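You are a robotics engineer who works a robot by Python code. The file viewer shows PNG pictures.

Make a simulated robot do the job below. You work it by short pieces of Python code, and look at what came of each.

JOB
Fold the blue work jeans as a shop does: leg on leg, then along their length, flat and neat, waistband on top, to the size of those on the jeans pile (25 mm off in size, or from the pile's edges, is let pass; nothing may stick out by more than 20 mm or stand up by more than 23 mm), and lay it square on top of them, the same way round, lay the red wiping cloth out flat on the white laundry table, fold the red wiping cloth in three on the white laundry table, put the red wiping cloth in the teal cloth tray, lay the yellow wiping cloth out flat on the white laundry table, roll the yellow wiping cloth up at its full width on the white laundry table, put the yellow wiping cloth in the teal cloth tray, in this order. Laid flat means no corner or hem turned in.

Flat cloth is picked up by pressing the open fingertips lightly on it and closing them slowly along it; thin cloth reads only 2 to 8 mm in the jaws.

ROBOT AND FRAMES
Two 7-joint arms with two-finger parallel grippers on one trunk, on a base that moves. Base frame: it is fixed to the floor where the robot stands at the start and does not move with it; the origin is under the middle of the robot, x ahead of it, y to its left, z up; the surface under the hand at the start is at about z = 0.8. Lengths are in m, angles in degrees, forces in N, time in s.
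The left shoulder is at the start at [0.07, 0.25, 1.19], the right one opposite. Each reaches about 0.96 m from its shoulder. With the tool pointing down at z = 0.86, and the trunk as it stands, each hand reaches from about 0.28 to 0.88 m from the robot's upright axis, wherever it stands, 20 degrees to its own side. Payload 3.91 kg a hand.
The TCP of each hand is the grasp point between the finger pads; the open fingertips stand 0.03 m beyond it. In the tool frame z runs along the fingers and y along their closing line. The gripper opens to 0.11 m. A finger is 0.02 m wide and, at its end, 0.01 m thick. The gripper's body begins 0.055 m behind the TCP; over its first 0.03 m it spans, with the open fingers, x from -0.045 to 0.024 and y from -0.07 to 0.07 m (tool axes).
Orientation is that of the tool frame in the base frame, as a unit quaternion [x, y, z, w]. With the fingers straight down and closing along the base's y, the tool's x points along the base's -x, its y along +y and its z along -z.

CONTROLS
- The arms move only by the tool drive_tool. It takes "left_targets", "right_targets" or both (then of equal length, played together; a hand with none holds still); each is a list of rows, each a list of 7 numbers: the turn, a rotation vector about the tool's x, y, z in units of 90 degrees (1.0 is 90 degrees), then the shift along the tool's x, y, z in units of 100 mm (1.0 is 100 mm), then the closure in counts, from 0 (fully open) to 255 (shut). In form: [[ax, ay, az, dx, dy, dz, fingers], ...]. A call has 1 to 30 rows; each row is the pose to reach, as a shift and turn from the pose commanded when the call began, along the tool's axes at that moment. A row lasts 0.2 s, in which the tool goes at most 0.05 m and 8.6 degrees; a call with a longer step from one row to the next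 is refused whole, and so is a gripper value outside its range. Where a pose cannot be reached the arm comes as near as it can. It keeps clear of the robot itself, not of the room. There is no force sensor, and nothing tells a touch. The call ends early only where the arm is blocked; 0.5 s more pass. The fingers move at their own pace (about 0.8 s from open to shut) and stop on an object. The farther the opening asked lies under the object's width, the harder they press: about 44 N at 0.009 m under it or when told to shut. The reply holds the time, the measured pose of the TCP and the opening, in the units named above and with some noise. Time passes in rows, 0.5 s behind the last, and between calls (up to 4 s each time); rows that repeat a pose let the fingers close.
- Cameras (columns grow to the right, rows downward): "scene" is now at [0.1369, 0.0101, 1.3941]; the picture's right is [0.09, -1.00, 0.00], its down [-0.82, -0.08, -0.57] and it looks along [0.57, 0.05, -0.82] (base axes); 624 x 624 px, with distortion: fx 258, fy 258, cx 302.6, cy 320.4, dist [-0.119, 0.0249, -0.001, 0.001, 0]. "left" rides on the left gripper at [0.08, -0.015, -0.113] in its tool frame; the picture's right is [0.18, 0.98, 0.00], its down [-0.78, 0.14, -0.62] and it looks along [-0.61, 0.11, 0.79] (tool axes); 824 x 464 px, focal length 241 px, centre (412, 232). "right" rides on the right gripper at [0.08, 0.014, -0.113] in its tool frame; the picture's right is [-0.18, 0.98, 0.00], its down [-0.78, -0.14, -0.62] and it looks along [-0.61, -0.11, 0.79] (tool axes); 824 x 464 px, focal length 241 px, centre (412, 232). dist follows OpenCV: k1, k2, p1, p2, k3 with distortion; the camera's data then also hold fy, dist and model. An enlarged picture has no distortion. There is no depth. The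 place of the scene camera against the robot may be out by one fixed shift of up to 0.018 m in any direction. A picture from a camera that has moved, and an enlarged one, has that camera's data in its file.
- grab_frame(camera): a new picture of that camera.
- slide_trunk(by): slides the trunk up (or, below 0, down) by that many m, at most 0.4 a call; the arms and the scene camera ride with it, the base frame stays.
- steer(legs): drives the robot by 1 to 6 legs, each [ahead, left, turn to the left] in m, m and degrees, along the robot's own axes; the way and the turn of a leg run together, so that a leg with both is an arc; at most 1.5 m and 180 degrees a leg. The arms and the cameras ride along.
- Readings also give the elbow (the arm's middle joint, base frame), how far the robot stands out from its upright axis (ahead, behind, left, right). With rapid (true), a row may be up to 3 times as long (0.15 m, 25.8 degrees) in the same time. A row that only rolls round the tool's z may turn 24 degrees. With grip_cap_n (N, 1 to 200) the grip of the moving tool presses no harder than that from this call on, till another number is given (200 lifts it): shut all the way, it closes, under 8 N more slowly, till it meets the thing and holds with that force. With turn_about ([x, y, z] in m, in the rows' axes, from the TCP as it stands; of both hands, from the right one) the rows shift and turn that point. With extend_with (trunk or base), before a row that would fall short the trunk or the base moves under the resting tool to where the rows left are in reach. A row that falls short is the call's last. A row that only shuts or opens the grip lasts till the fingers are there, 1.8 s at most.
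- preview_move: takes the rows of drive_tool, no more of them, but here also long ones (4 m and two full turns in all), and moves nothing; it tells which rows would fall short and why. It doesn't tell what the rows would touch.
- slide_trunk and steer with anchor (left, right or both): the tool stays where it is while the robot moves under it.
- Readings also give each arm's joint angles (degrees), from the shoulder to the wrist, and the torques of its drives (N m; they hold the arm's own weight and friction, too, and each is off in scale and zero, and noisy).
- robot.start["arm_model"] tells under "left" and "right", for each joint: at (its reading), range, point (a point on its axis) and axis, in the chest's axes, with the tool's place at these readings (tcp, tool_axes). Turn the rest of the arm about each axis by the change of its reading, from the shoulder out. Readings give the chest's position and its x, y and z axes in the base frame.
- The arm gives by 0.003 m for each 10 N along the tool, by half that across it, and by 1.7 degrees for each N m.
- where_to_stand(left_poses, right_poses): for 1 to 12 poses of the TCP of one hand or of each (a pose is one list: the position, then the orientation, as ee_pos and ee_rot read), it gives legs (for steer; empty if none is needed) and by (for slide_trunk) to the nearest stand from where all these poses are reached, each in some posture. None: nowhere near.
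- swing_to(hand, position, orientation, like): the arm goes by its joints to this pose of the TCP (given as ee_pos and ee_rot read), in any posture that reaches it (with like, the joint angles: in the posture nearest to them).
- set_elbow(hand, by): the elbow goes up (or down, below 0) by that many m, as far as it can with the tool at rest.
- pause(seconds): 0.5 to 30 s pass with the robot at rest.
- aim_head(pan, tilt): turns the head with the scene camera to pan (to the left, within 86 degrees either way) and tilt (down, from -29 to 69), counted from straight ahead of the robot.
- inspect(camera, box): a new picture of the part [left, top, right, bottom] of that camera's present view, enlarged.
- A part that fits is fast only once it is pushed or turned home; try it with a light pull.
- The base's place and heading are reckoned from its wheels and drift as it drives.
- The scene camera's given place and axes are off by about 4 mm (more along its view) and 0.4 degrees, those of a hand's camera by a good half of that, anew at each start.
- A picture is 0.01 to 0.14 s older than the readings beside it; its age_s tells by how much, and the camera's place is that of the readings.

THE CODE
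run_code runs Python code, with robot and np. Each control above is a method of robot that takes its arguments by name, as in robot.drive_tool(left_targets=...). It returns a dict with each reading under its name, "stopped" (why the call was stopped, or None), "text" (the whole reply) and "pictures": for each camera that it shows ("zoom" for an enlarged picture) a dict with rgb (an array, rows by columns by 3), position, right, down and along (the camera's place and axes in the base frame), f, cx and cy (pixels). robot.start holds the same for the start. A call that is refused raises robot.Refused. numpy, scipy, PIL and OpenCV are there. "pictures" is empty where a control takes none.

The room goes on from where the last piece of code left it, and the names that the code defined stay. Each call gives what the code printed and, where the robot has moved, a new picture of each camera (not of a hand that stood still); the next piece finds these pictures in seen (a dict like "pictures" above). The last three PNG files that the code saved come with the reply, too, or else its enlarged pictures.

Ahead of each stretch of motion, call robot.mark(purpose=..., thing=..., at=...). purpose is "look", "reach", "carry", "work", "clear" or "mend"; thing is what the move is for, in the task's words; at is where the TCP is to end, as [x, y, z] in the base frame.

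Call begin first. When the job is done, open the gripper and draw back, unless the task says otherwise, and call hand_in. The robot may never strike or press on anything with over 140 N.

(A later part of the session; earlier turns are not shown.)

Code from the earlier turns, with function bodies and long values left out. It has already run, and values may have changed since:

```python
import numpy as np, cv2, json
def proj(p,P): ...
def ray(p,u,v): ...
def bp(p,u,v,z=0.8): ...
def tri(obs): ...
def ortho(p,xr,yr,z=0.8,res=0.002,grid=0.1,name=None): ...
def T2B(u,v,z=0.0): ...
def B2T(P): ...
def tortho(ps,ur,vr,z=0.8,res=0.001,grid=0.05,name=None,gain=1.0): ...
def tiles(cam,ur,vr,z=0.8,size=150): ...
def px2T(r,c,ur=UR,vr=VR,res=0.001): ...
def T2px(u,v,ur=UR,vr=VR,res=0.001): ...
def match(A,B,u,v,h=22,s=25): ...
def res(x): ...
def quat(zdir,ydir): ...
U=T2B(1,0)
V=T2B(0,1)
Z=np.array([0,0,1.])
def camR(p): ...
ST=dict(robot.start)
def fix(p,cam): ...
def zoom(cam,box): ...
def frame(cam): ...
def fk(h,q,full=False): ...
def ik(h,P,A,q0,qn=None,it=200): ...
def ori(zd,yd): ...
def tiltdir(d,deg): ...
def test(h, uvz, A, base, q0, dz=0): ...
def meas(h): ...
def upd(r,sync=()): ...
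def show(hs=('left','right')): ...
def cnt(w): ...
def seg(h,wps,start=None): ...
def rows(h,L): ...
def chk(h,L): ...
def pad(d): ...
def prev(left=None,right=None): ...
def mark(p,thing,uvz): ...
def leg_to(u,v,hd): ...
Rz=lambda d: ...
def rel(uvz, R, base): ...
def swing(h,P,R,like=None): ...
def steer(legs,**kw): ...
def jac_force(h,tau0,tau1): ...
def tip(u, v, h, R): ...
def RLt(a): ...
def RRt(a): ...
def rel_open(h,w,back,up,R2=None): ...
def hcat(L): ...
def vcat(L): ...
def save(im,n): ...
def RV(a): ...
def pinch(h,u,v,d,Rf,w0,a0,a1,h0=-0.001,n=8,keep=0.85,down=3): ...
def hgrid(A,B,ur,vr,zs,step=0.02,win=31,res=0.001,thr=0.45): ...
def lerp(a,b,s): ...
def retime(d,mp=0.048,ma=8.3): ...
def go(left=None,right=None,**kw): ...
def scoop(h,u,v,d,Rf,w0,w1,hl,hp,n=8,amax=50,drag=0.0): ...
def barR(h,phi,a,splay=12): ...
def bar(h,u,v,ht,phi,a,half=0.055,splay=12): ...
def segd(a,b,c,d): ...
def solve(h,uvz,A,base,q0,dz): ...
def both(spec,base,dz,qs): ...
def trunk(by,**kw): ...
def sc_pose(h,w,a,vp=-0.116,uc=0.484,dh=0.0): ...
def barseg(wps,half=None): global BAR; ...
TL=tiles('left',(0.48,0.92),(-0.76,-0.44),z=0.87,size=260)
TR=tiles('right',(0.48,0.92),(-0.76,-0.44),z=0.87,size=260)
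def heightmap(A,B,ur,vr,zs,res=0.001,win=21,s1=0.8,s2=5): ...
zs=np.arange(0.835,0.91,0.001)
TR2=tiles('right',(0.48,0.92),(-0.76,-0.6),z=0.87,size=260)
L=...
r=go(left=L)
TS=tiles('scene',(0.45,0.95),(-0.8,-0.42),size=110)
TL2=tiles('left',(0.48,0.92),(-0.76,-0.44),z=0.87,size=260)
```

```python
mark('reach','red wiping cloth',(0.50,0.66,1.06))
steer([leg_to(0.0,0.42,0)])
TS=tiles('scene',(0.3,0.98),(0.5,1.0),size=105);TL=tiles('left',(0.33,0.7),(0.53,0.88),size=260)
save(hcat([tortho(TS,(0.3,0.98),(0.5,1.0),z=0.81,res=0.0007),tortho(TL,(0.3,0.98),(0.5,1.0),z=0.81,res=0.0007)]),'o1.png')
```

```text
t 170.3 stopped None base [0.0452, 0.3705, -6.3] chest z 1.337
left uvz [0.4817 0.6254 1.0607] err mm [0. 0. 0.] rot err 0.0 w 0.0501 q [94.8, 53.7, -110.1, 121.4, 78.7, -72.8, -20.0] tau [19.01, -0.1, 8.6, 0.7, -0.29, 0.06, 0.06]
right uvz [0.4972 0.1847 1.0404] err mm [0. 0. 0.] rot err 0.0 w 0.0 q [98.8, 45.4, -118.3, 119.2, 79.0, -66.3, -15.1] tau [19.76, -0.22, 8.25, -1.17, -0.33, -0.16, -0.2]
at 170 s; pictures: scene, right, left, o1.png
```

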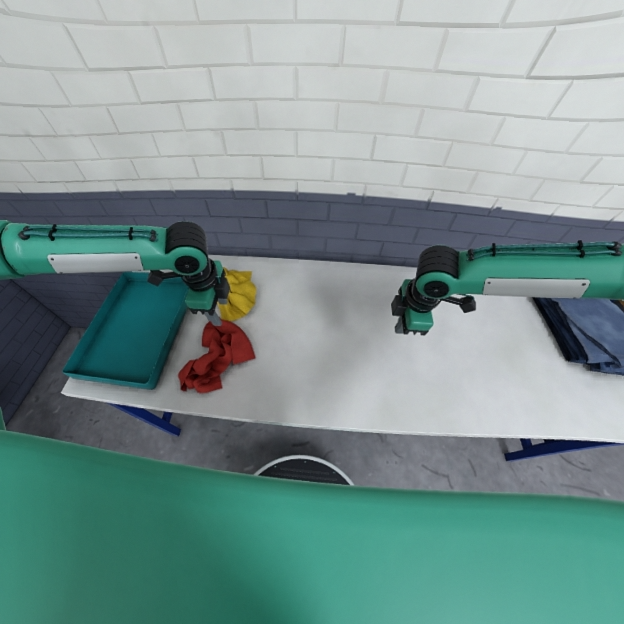

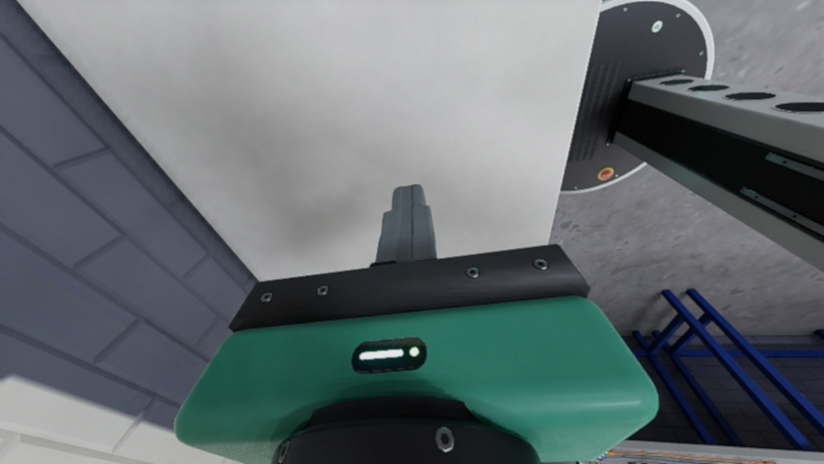

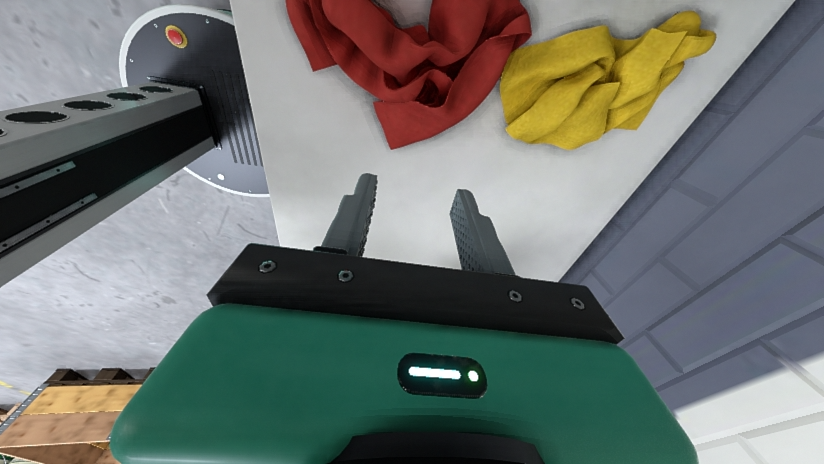

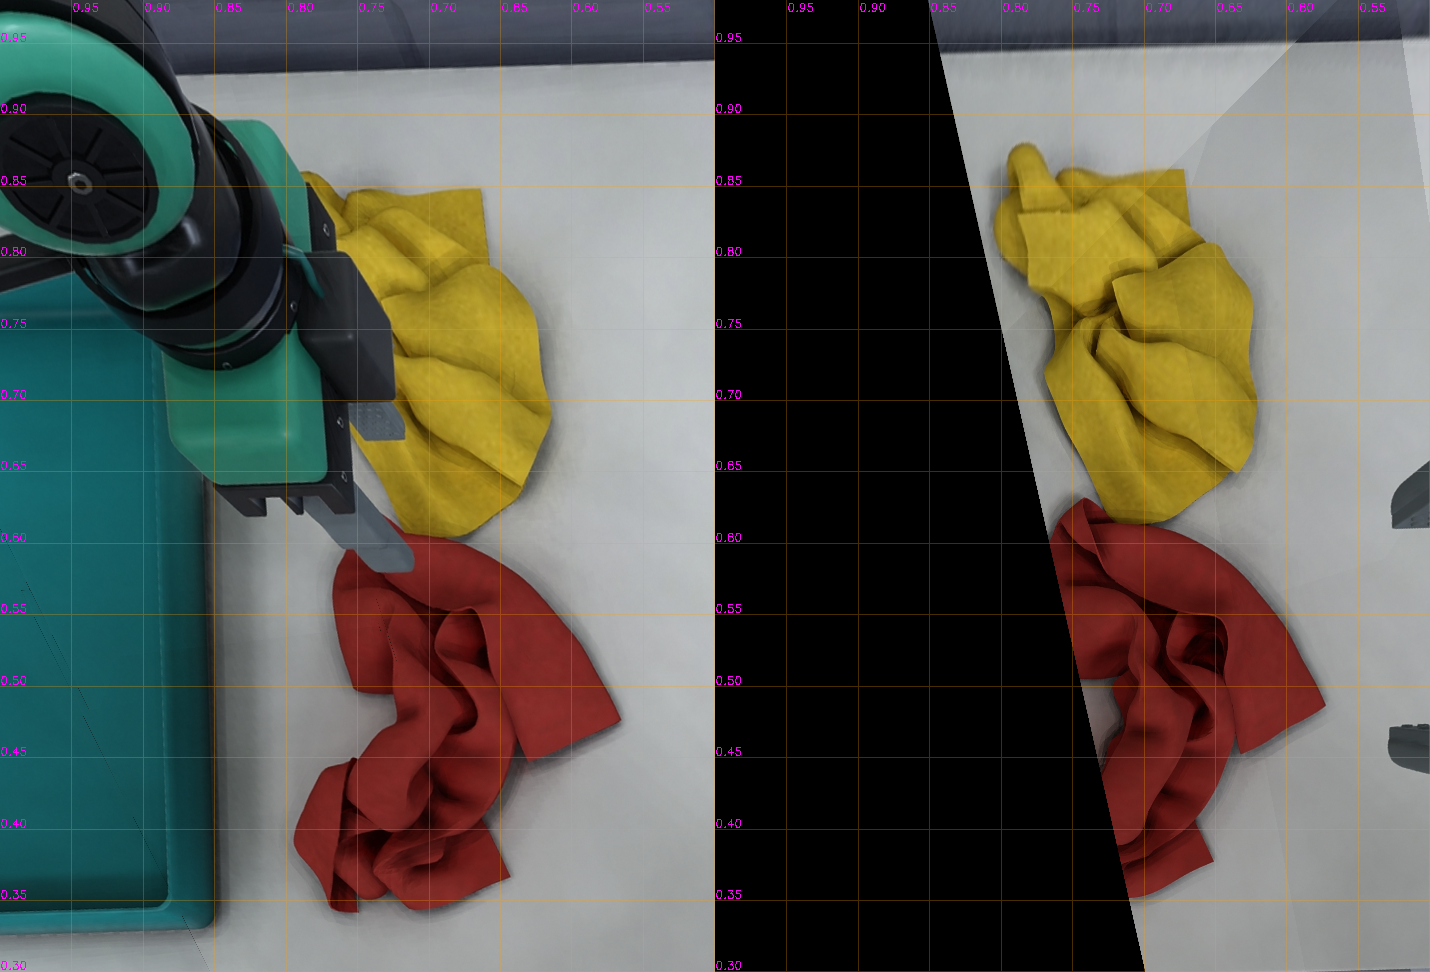

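```python
a=zoom('scene',[168,310,263,405]);b=zoom('left',[270,0,560,163]);c=zoom('left',[480,0,740,160])
```

```text
at 170 s; pictures: 531_zoom.png, 532_zoom.png, 533_zoom.png
```

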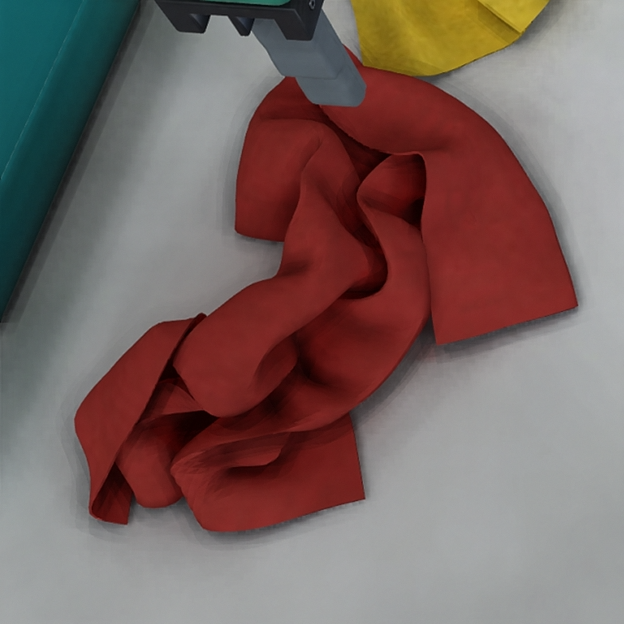

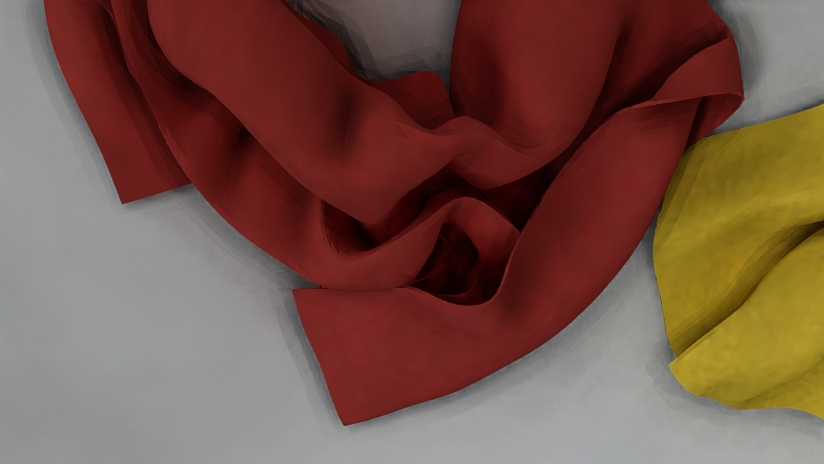

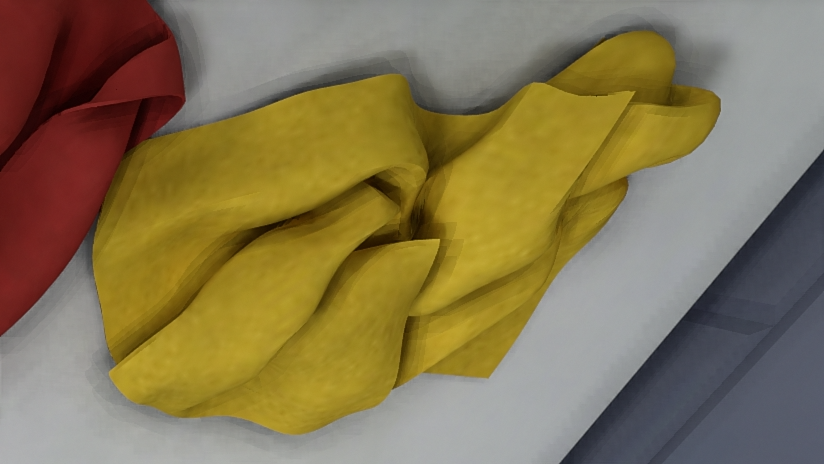

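```python
def bright(p,g=1.7): return (255*(p['rgb']/255.)**(1/g)).astype(np.uint8)
save(bright(zoom('left',[360,75,500,154])),'o1.png');save(bright(zoom('left',[270,5,410,84])),'o2.png')
save(hcat([bright(zoom('scene',[174,350,226,402]),1.5),bright(zoom('scene',[210,322,262,374]),1.5)]),'o3.png')
```

```text
at 170 s; pictures: o1.png, o2.png, o3.png
```

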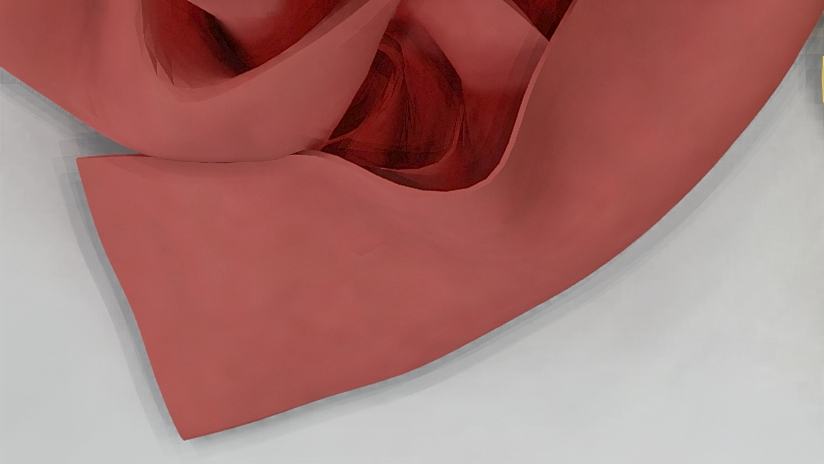

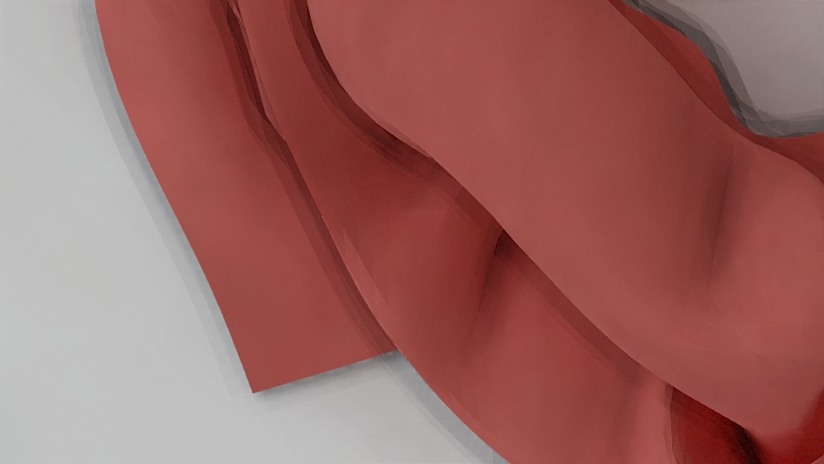

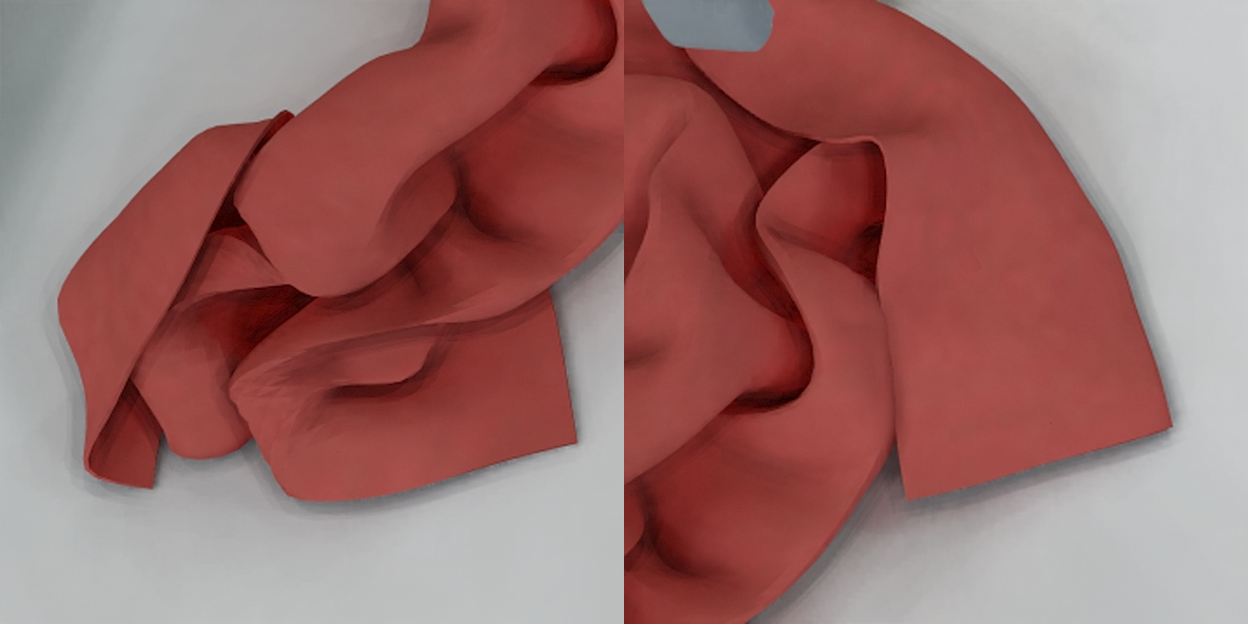

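```python
def RDd(d,sg=1):
    D=U*d[0]+V*d[1];D=D/np.linalg.norm(D)
    return lambda a: ori(tiltdir(D,a),sg*D)
dC=np.array([0.42,0.907]);RfC=RDd(dC);C0=np.array([0.378,0.652])
m=C0+dC*0.008
mark('reach','red wiping cloth',(m[0],m[1],0.85))
L=seg('left',[(9,tip(m[0]-0.012*dC[0],m[1]-0.012*dC[1],0.035,RfC(10)),RfC(10),0.036)])
r=prev(left=L)
if 'every row' in r['text']: r=go(left=L)
TL=tiles('left',(0.33,0.45),(0.6,0.73),size=200)
save(tortho(TL,(0.33,0.45),(0.6,0.73),z=0.803,res=0.00025,grid=0.01,gain=1.5),'o1.png')
```

```text
{'left': (np.float64(0.0248), np.float64(7.1))} 9
every row is in reach
t 172.7 stopped None base [0.0452, 0.3703, -6.3] chest z 1.3343
left uvz [0.3746 0.6434 0.865 ] err mm [ 0.5 -0.2 -0.5] rot err 0.3 w 0.0354 q [67.5, 51.6, -114.9, 121.7, 46.3, -72.4, 58.7] tau [16.05, 5.48, 6.37, 4.99, -0.24, 0.0, 0.02]
at 173 s; pictures: scene, left, o1.png
```

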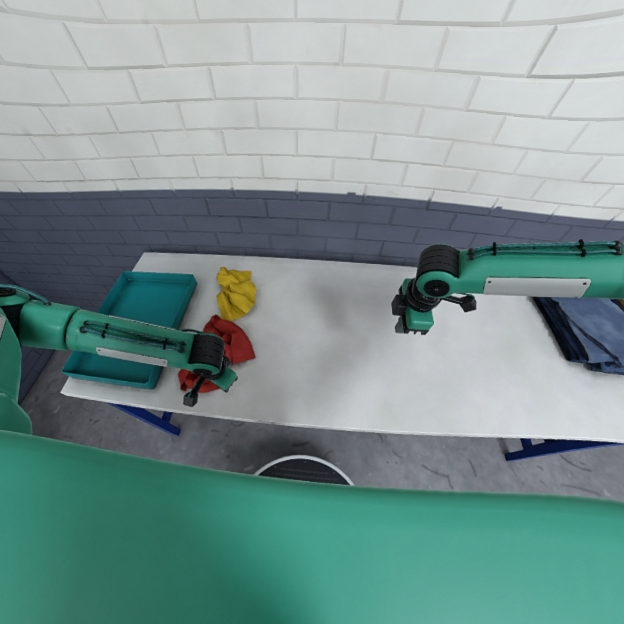

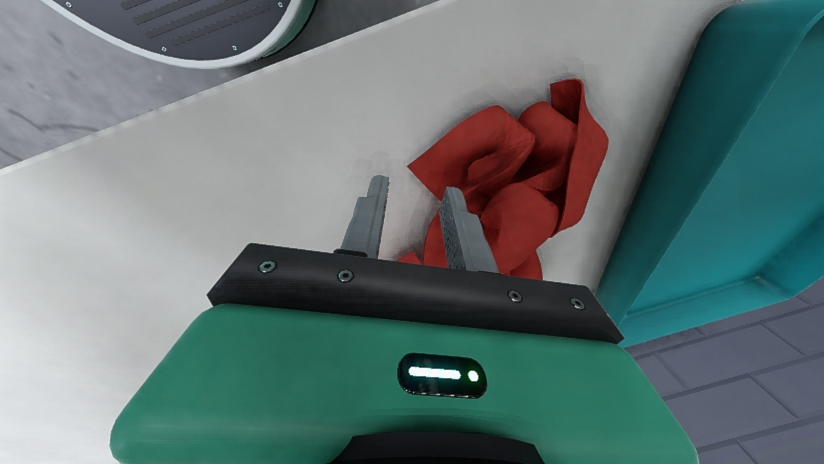

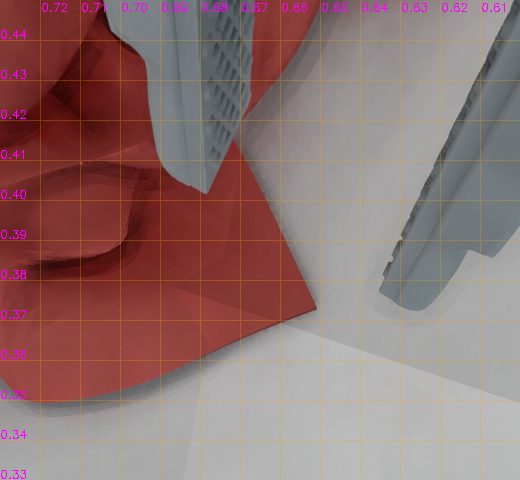

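```python
C0=np.array([0.373,0.651]);m=C0+dC*0.011
mark('reach','red wiping cloth',(m[0],m[1],0.83))
r=go(left=pinch('left',m[0],m[1],dC,RfC,0.036,3,12,h0=-0.001,n=7,keep=0.8))
a=zoom('left',[330,110,530,222])
mark('carry','red wiping cloth',(0.42,0.60,0.95))
L=seg('left',[(2,tip(0.385,0.665,0.03,RfC(12)),None,None),(4,tip(0.41,0.62,0.13,RfC(10)),RfC(10),None)])
if ST['left_gripper_width']>0.0008: r=go(left=L)
```

```text
t 174.9 stopped None base [0.0452, 0.3704, -6.3] chest z 1.3342
left uvz [0.3804 0.6649 0.8328] err mm [ 0.4 -1.3  3.5] rot err 0.4 w 0.0 q [65.4, 51.5, -116.6, 116.8, 43.2, -69.2, 57.5] tau [13.38, 4.36, 4.55, 2.31, -0.56, 0.4, 0.14]
at 175 s; pictures: scene, left, 547_zoom.png
```

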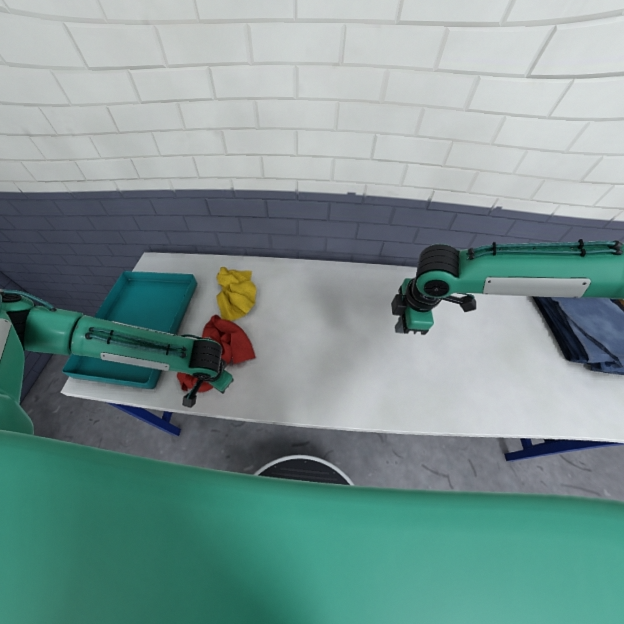

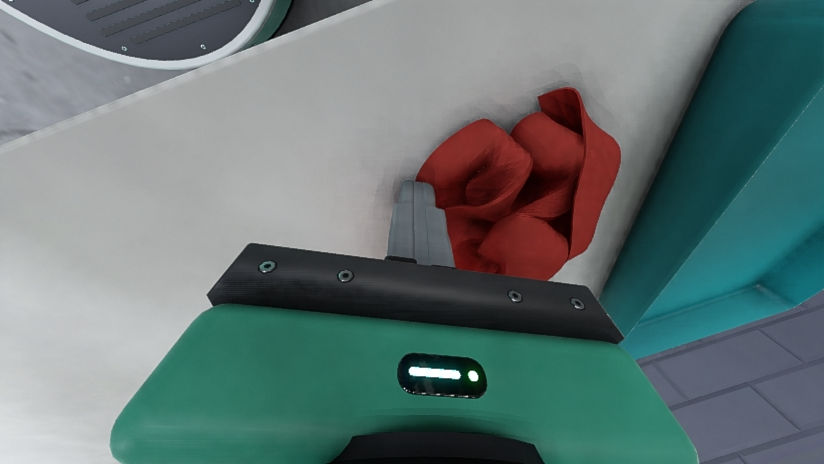

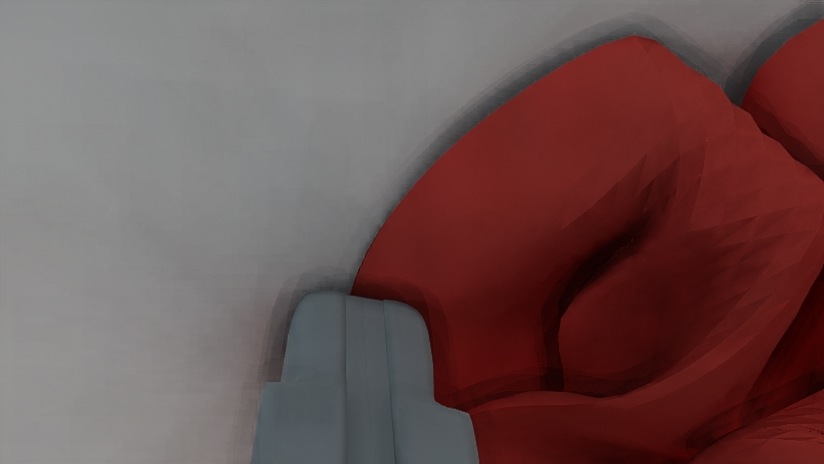

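```python
r=go(left=L)
a=zoom('left',[330,110,530,222])
```

```text
t 177.3 stopped None base [0.0452, 0.3703, -6.3] chest z 1.3344
left uvz [0.409  0.6151 0.9577] err mm [ 1.2 -0.2 -2.8] rot err 0.1 w 0.0 q [77.3, 49.9, -109.5, 126.2, 59.2, -80.4, 57.1] tau [16.89, 3.3, 6.94, 2.94, -0.37, -0.02, 0.02]
at 177 s; pictures: scene, left, 550_zoom.png
```

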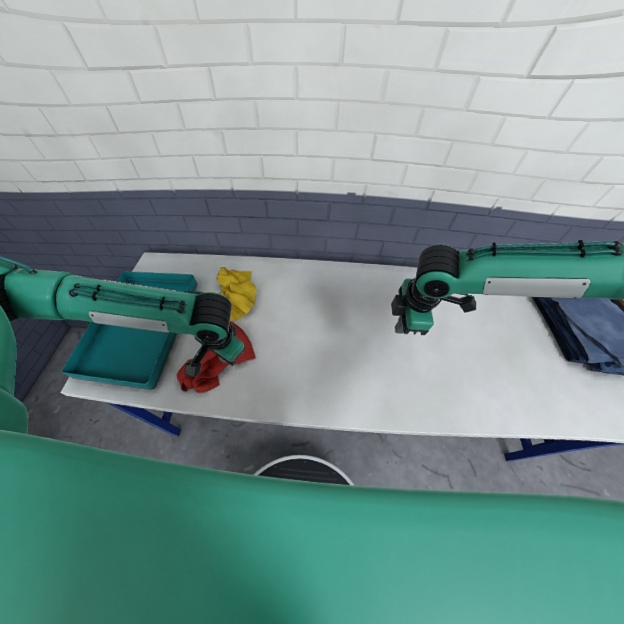

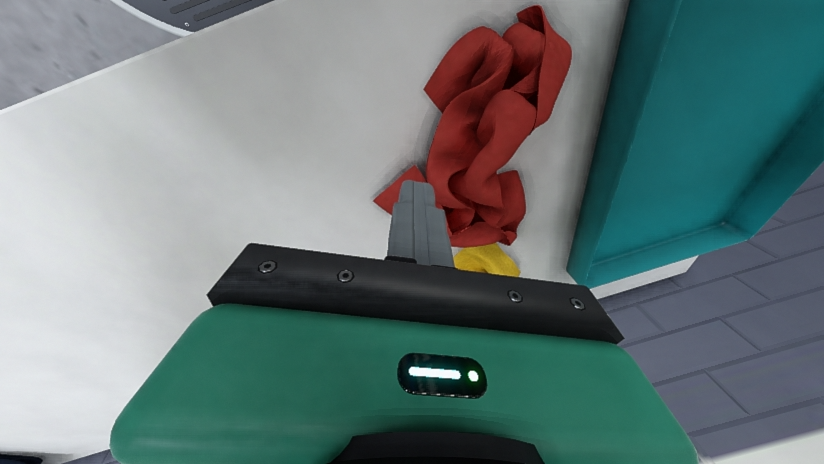

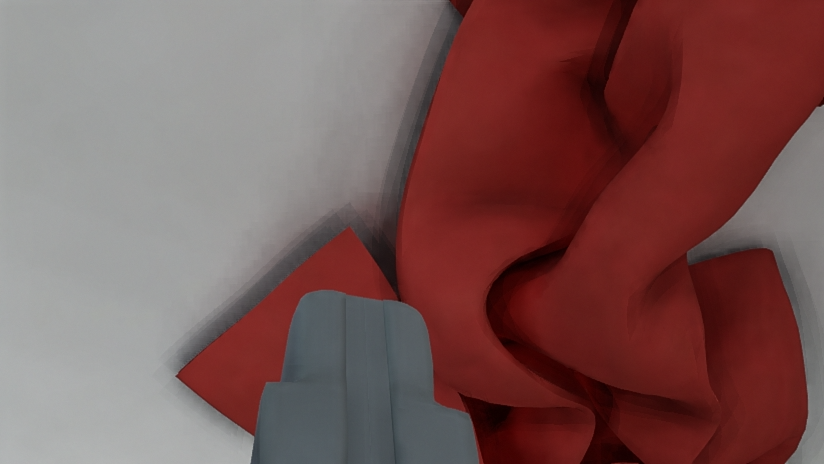

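```python
TL=tiles('left',(0.33,0.56),(0.55,0.8),size=200)
save(hcat([tortho(TL,(0.33,0.56),(0.55,0.8),z=0.803,res=0.0003,grid=0.02,gain=1.6)]),'o1.png')
save(bright(zoom('left',[400,0,600,150]),1.5),'o2.png')
```

```text
at 177 s; pictures: o1.png, o2.png
```

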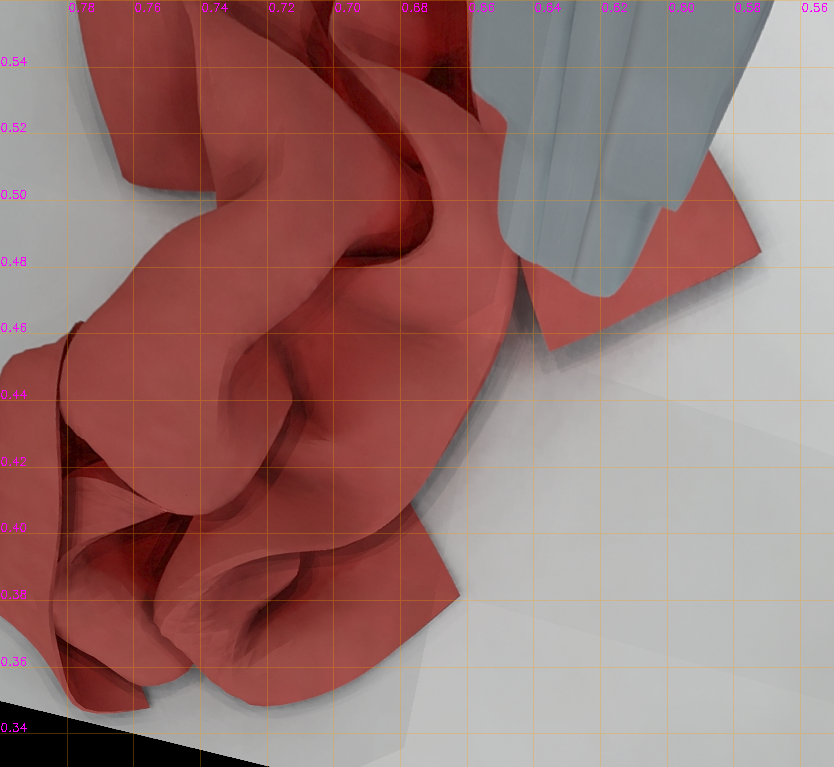

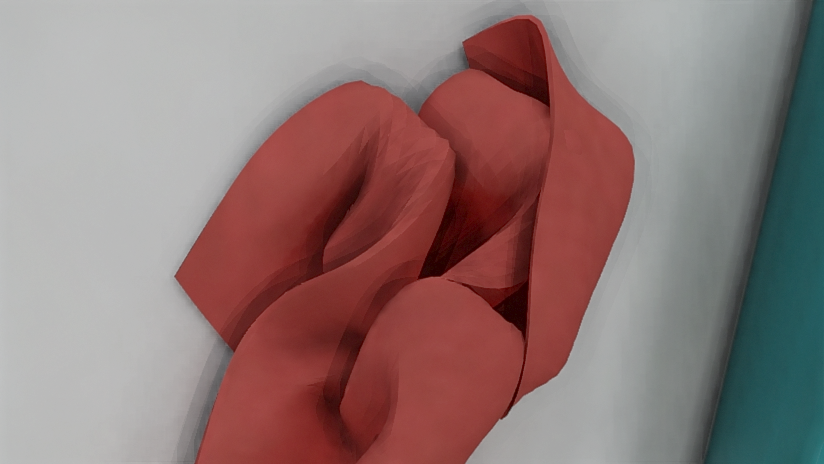

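```python
dC=np.array([0.2,0.98]);RfC=RDd(dC);C0=np.array([0.378,0.662]);m=C0+dC*0.010
mark('mend','red wiping cloth',(m[0],m[1],0.83))
L=seg('left',[(4,tip(m[0]-0.002,m[1]-0.008,0.035,RfC(0)),RfC(0),0.036),(2,tip(m[0],m[1],0.008,RfC(0)),None,0.036),(2,tip(m[0],m[1],-0.002,RfC(0)),None,0.036)])
r=go(left=L);a=zoom('left',[330,110,530,222])
P0=L[-1][0];D=U*dC[0]+V*dC[1]
L=[(P0+D*0.003*s,RfC(0),0.036*(1-s)) for s in np.linspace(0,1,9)[1:]];L.append(L[-1])
r=go(left=L[:5]);a=zoom('left',[330,110,530,222])
r=go(left=L[5:]);a=zoom('left',[330,110,530,222])
```

```text
t 179.4 stopped None base [0.0451, 0.3703, -6.3] chest z 1.3364
left uvz [0.3817 0.6704 0.833 ] err mm [ 1.7 -1.4  4. ] rot err 0.5 w 0.0359 q [63.0, 56.9, -111.4, 114.7, 53.0, -59.4, 58.8] tau [11.57, 6.57, 3.71, 2.13, -0.32, 0.61, 0.04]
t 180.9 stopped None base [0.0452, 0.3703, -6.4] chest z 1.3363
left uvz [0.3832 0.6722 0.8327] err mm [ 2.8 -1.5  3.7] rot err 0.5 w 0.0129 q [63.0, 57.2, -111.3, 114.5, 53.2, -59.1, 58.2] tau [10.82, 6.95, 2.91, 2.09, -0.02, 0.41, 0.07]
t 182.6 stopped None base [0.0452, 0.3703, -6.3] chest z 1.3363
left uvz [0.3829 0.6743 0.8329] err mm [ 2.3 -0.5  3.9] rot err 0.4 w 0.0022 q [63.0, 57.4, -111.2, 114.5, 53.4, -58.9, 57.9] tau [10.26, 6.56, 2.55, 2.29, 0.01, 0.3, 0.06]
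at 183 s; pictures: scene, left, 561_zoom.png, 563_zoom.png, 565_zoom.png
```

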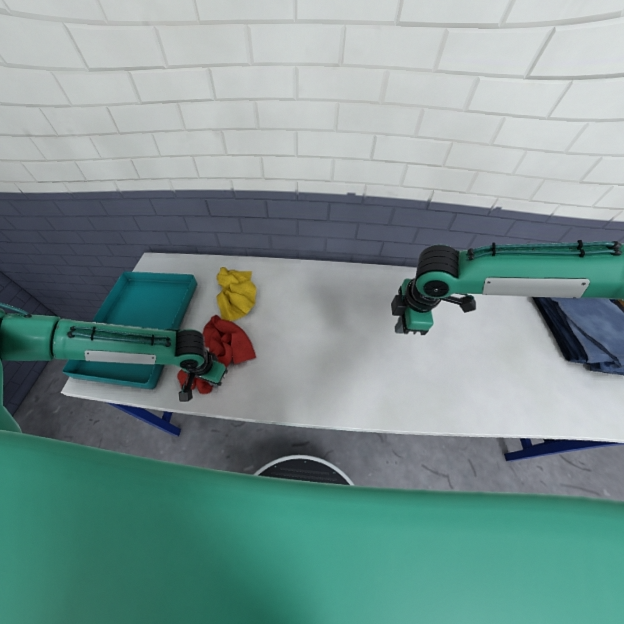

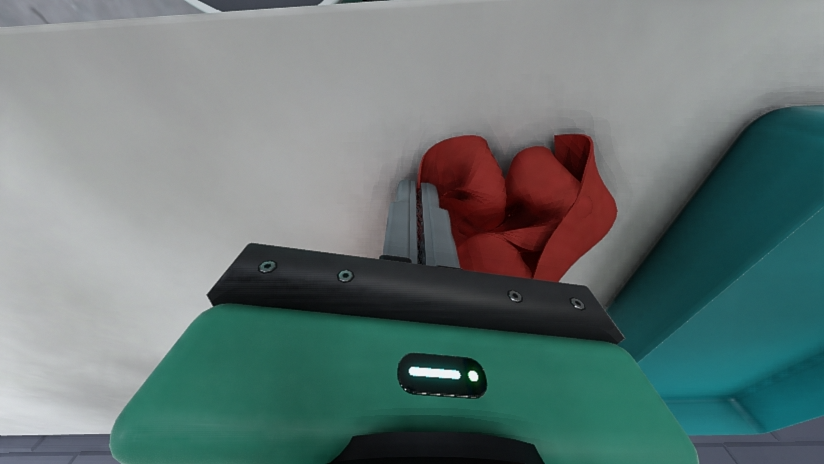

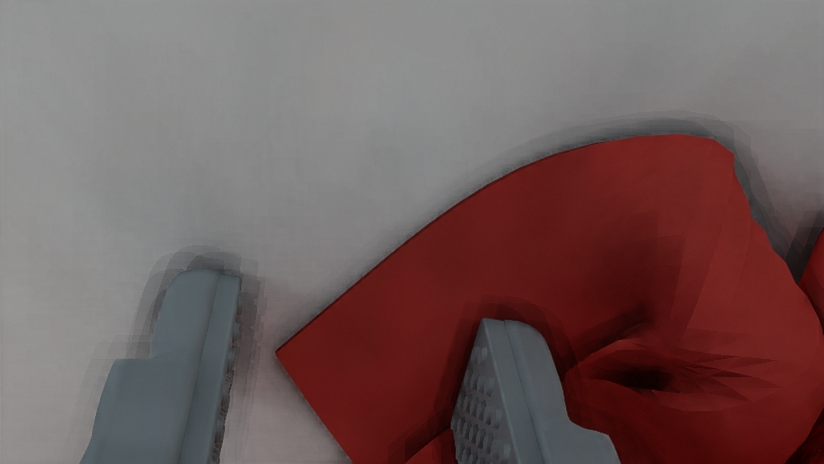

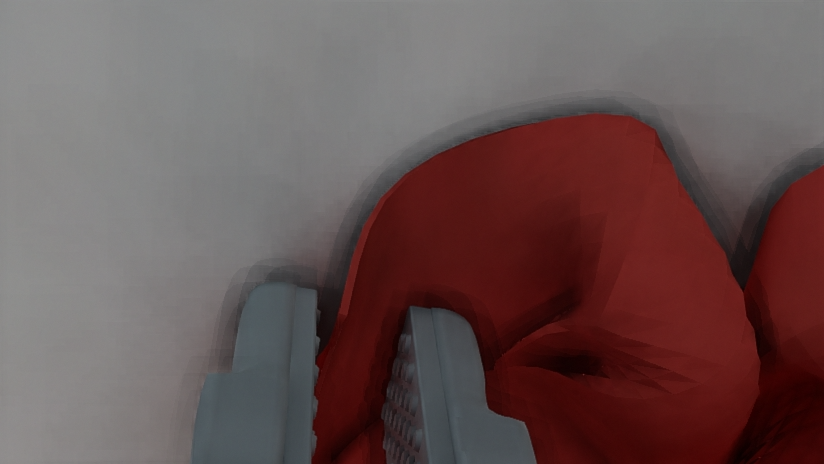

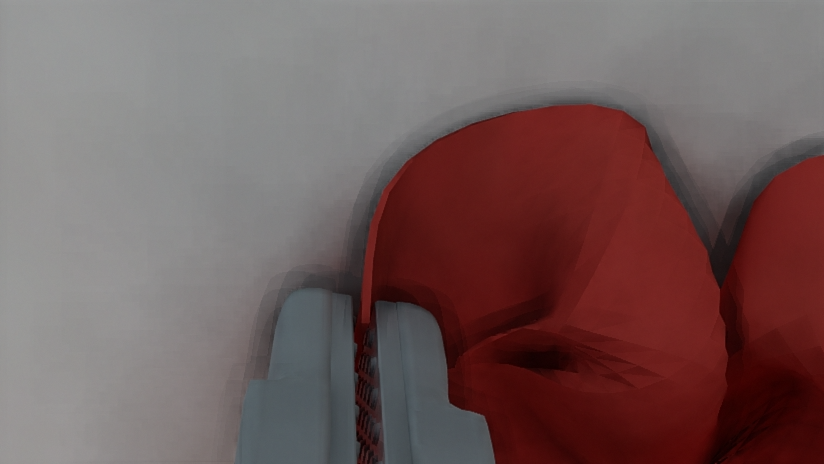

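```python
mark('carry','red wiping cloth',(0.50,0.47,1.33))
Rh=ori(tiltdir(U*0.7-V*0.7,30),U*0.7+V*0.7)
L=seg('left',[(2,tip(0.383,0.672,0.04,RfC(0)),None,None),(4,tip(0.42,0.63,0.2,RfC(0)),RfC(0),None),(8,tip(0.54,0.48,0.50,RLt(20)),RLt(20),None)])
d=retime({'left':L});r=prev(**d)
if 'every row' in r['text']: r=go(**d)
```

```text
{'left': (np.float64(0.0463), np.float64(8.1))} 16
every row is in reach
t 186.3 stopped None base [0.0452, 0.3703, -6.3] chest z 1.3354
left uvz [0.5317 0.4793 1.3272] err mm [ 1.9 -0.7 -2. ] rot err 0.2 w 0.0022 q [109.5, 33.3, -85.4, 112.5, 91.1, -93.5, -11.8] tau [22.22, -0.24, 8.99, -2.65, -0.59, 0.04, -0.08]
at 186 s; pictures: scene, left
```

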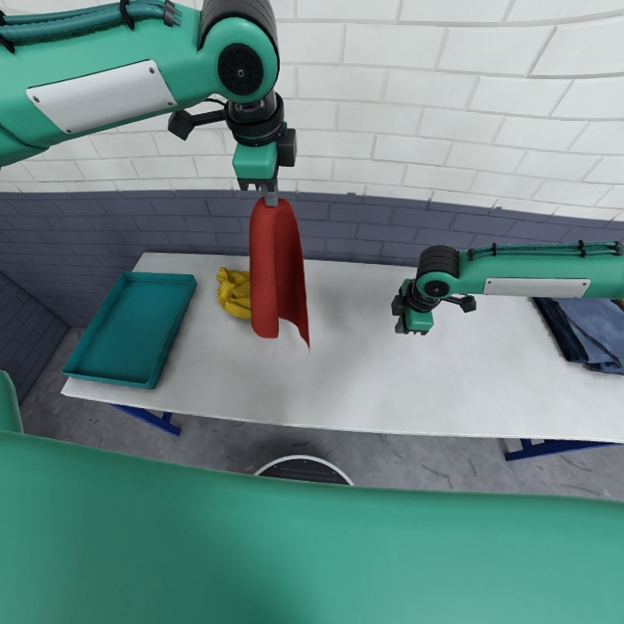

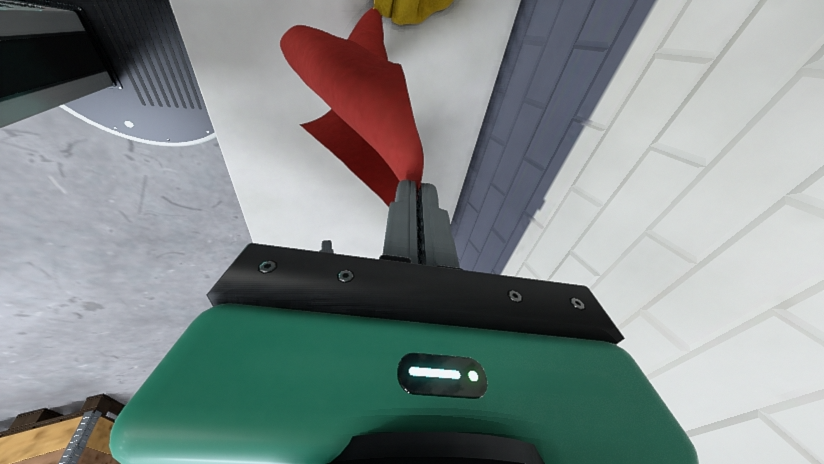

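```python
r=upd(robot.pause(seconds=1.0))
fs=zoom('scene',[190,180,380,370]);fl=zoom('left',[220,0,500,220]);fr=frame('right')
save(bright(fs,1.3),'o1.png');save(bright(fl,1.3),'o2.png');save(fr['rgb'],'o3.png')
```

```text
at 191 s; pictures: scene, o1.png, o2.png, o3.png
```

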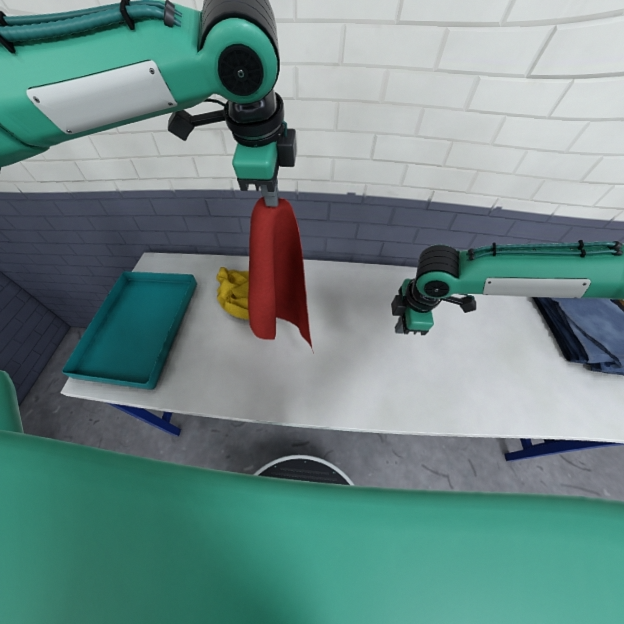

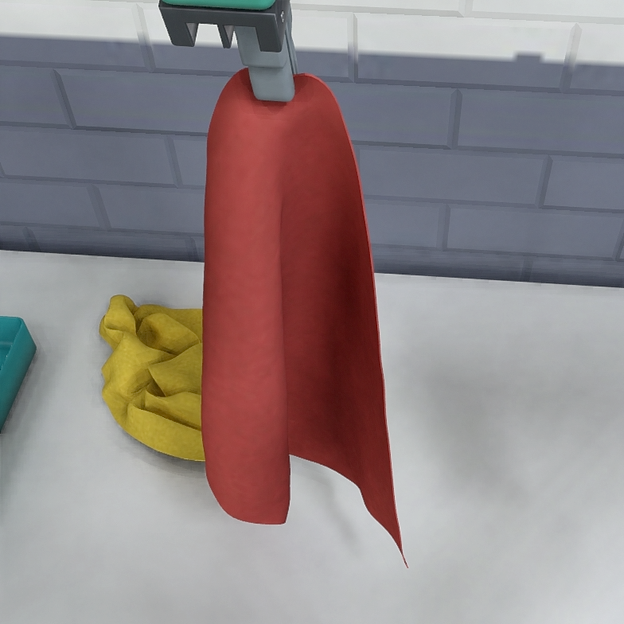

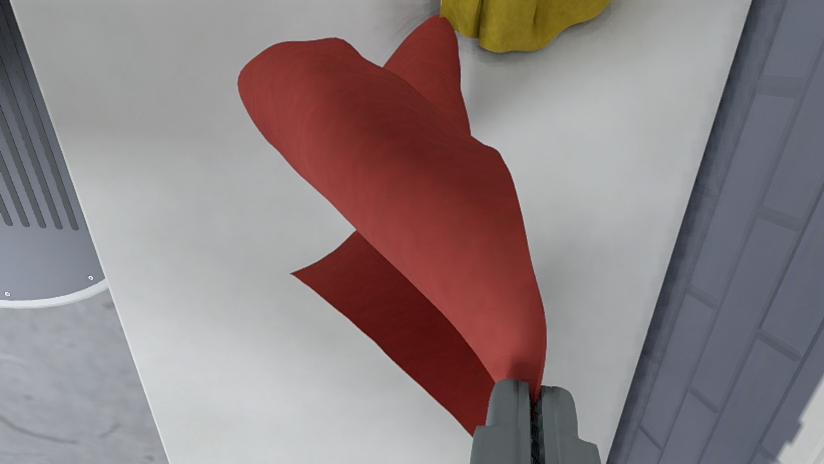

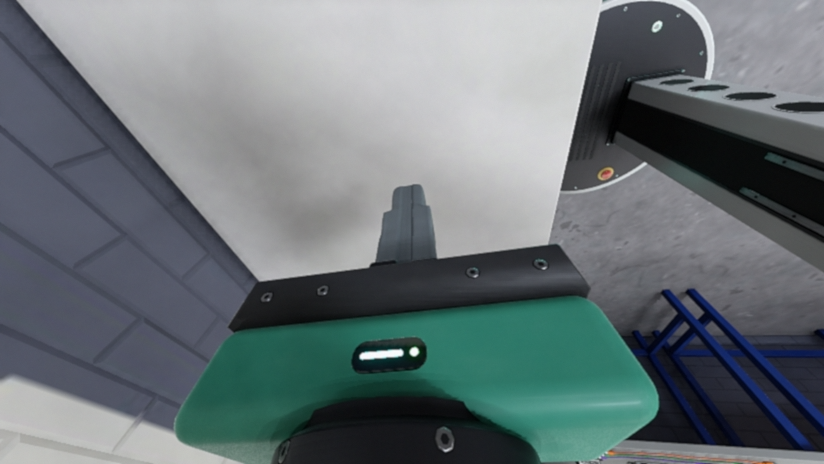

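```python
X,e=tri([(fs,408,568),(fl,291,273)]);print('corner',B2T(X).round(4),e)
def edge_pt(pA,ptsA,pB,ptsB):
    # points of polyline A matched to polyline B by epipolar closeness
    B=np.array(ptsB,float);t=np.linspace(0,len(B)-1,200);Bi=np.stack([np.interp(t,np.arange(len(B)),B[:,k]) for k in(0,1)],1);out=[]
    for a in ptsA:
        c=[tri([(pA,*a),(pB,*b)]) for b in Bi];k=int(np.argmin([x[1][0] for x in c]));out.append((B2T(c[k][0]).round(3),round(c[k][1][0],4)))
    return out
print(edge_pt(fl,[(340,315),(400,370),(470,432)],fs,[(408,568),(397,530),(389,450),(381,350),(374,270),(358,170),(335,100)]))
print(edge_pt(fl,[(320,259),(356,231)],fs,[(408,568),(395,540),(372,515),(357,485),(325,465),(290,453)]))
P,Rm=meas('left');tp=P+0.03*Rm[:,2]
for k in(-0.01,0.01): print(proj(fs,tp+k*Rm[:,0]-0.009*Rm[:,1]))
print(B2T(tp),np.linalg.norm(tp-X))
```

```text
corner [0.4722 0.3855 0.8897] [0.0005815368565667754, 0.0005815368565668519]
[(array([0.504, 0.409, 1.047]), 0.0001), (array([0.528, 0.421, 1.157]), 0.0002), (array([0.544, 0.434, 1.243]), 0.0001)]
[(array([0.5  , 0.387, 0.842]), 0.0), (array([0.527, 0.44 , 0.937]), 0.0)]
[288.30244005  96.56322599]
[251.17180314  94.12097664]
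[0.54129849 0.47915996 1.29922464] 0.42573763735315384
at 191 s; pictures: none, as the robot has not moved
```

```python
def RF(a,yaw=0): return Rz(yaw)@ori(tiltdir(U,a),V)   # fingers lean forward by a, closing sideways, camera toward the robot
Xc=B2T(X)
mark('reach','red wiping cloth',(Xc[0]-0.01,Xc[1],Xc[2]+0.03))
Rg=RF(55,8);pre=B2T(X+Z*0.015-Rg[:,2]*0.075)
R=seg('right',[(12,tuple(pre),Rg,0.06)])
d=retime({'right':R});r=prev(**d)
if 'every row' in r['text']: r=go(**d)
fs=zoom('scene',[250,280,370,400]);fl=zoom('left',[220,40,420,200]);fr=zoom('right',[290,60,550,260])
save(bright(fs,1.3),'o1.png');save(bright(fl,1.3),'o2.png');save(bright(fr,1.3),'o3.png')
```

```text
{'right': (np.float64(0.0192), np.float64(7.9))} 12
every row is in reach
t 193.9 stopped None base [0.0452, 0.3703, -6.3] chest z 1.3339
right uvz [0.4125 0.3775 0.9468] err mm [ 1.1  0.5 -0.9] rot err 0.3 w 0.0595 q [49.8, 21.9, -105.2, 122.6, -12.1, -97.2, 98.0] tau [15.61, 0.2, 5.7, 5.44, -0.88, -0.31, -0.22]
at 194 s; pictures: scene, right, o1.png, o2.png, o3.png
```

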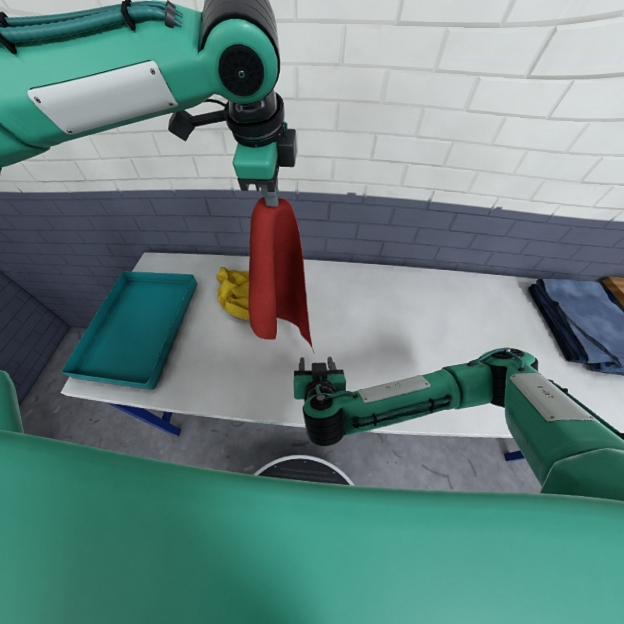

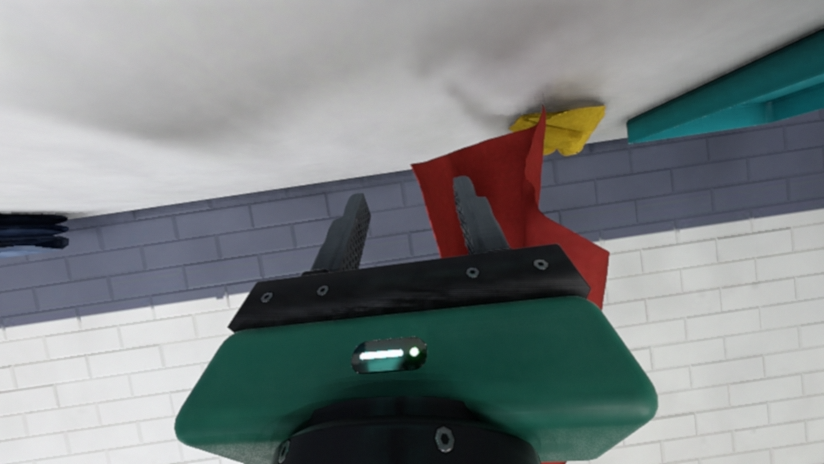

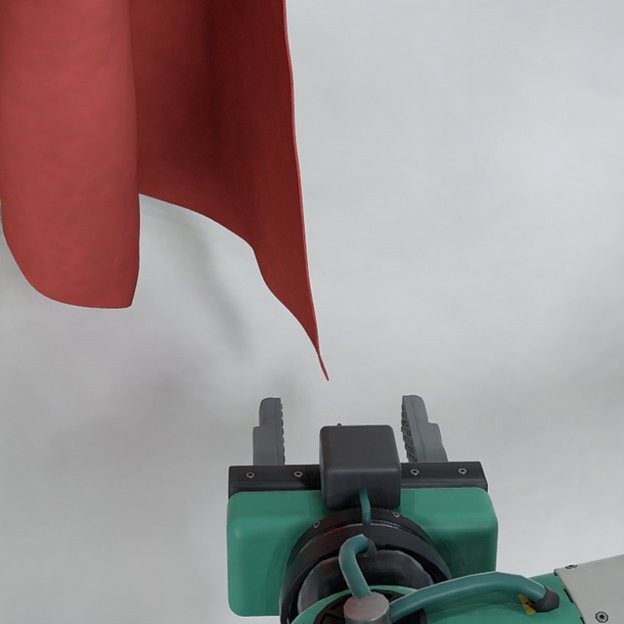

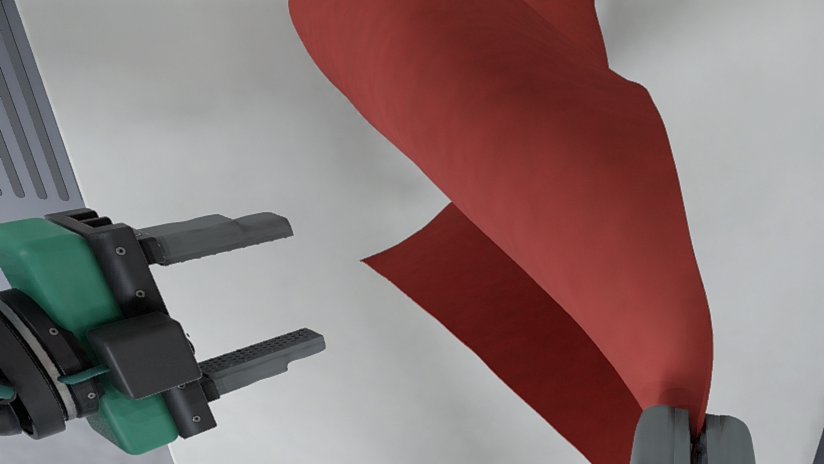

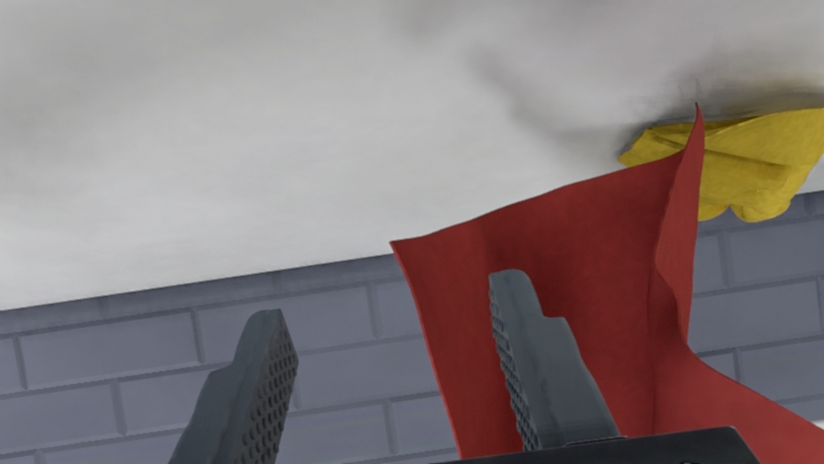

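```python
X,e=tri([(fs,328,380),(fl,360,261),(fr,390,242)]);print(B2T(X).round(4),np.round(e,4))
X2,e=tri([(fl,360,261),(fr,390,242)]);print(B2T(X2).round(4),np.round(e,4))
print(edge_pt(fl,[(385,253),(420,230),(451,203)],fr,[(390,242),(425,235),(480,216),(560,187),(620,170),(685,150)]))
print(edge_pt(fl,[(385,278),(420,303),(470,348)],fr,[(390,242),(410,290),(440,390),(460,460)]))
f=frame('right');print('other corner', B2T(f['position']), B2T(ray(f,609,253)),B2T(ray(f,543,103)))
```

```text
[0.4696 0.3869 0.899 ] [0.0024 0.002  0.0022]
[0.4714 0.3868 0.8996] [0.0015 0.0015]
[(array([0.487, 0.394, 0.896]), 0.0001), (array([0.511, 0.409, 0.889]), 0.0), (array([0.533, 0.426, 0.881]), 0.0)]
[(array([0.485, 0.397, 0.956]), 0.0), (array([0.503, 0.399, 0.988]), 0.0044), (array([0.529, 0.391, 0.997]), 0.0175)]
other corner [0.27139643 0.3719615  0.94667654] [0.74420484 0.63998153 0.1912663 ] [ 0.79340312  0.51530935 -0.32398728]
at 194 s; pictures: none, as the robot has not moved
```

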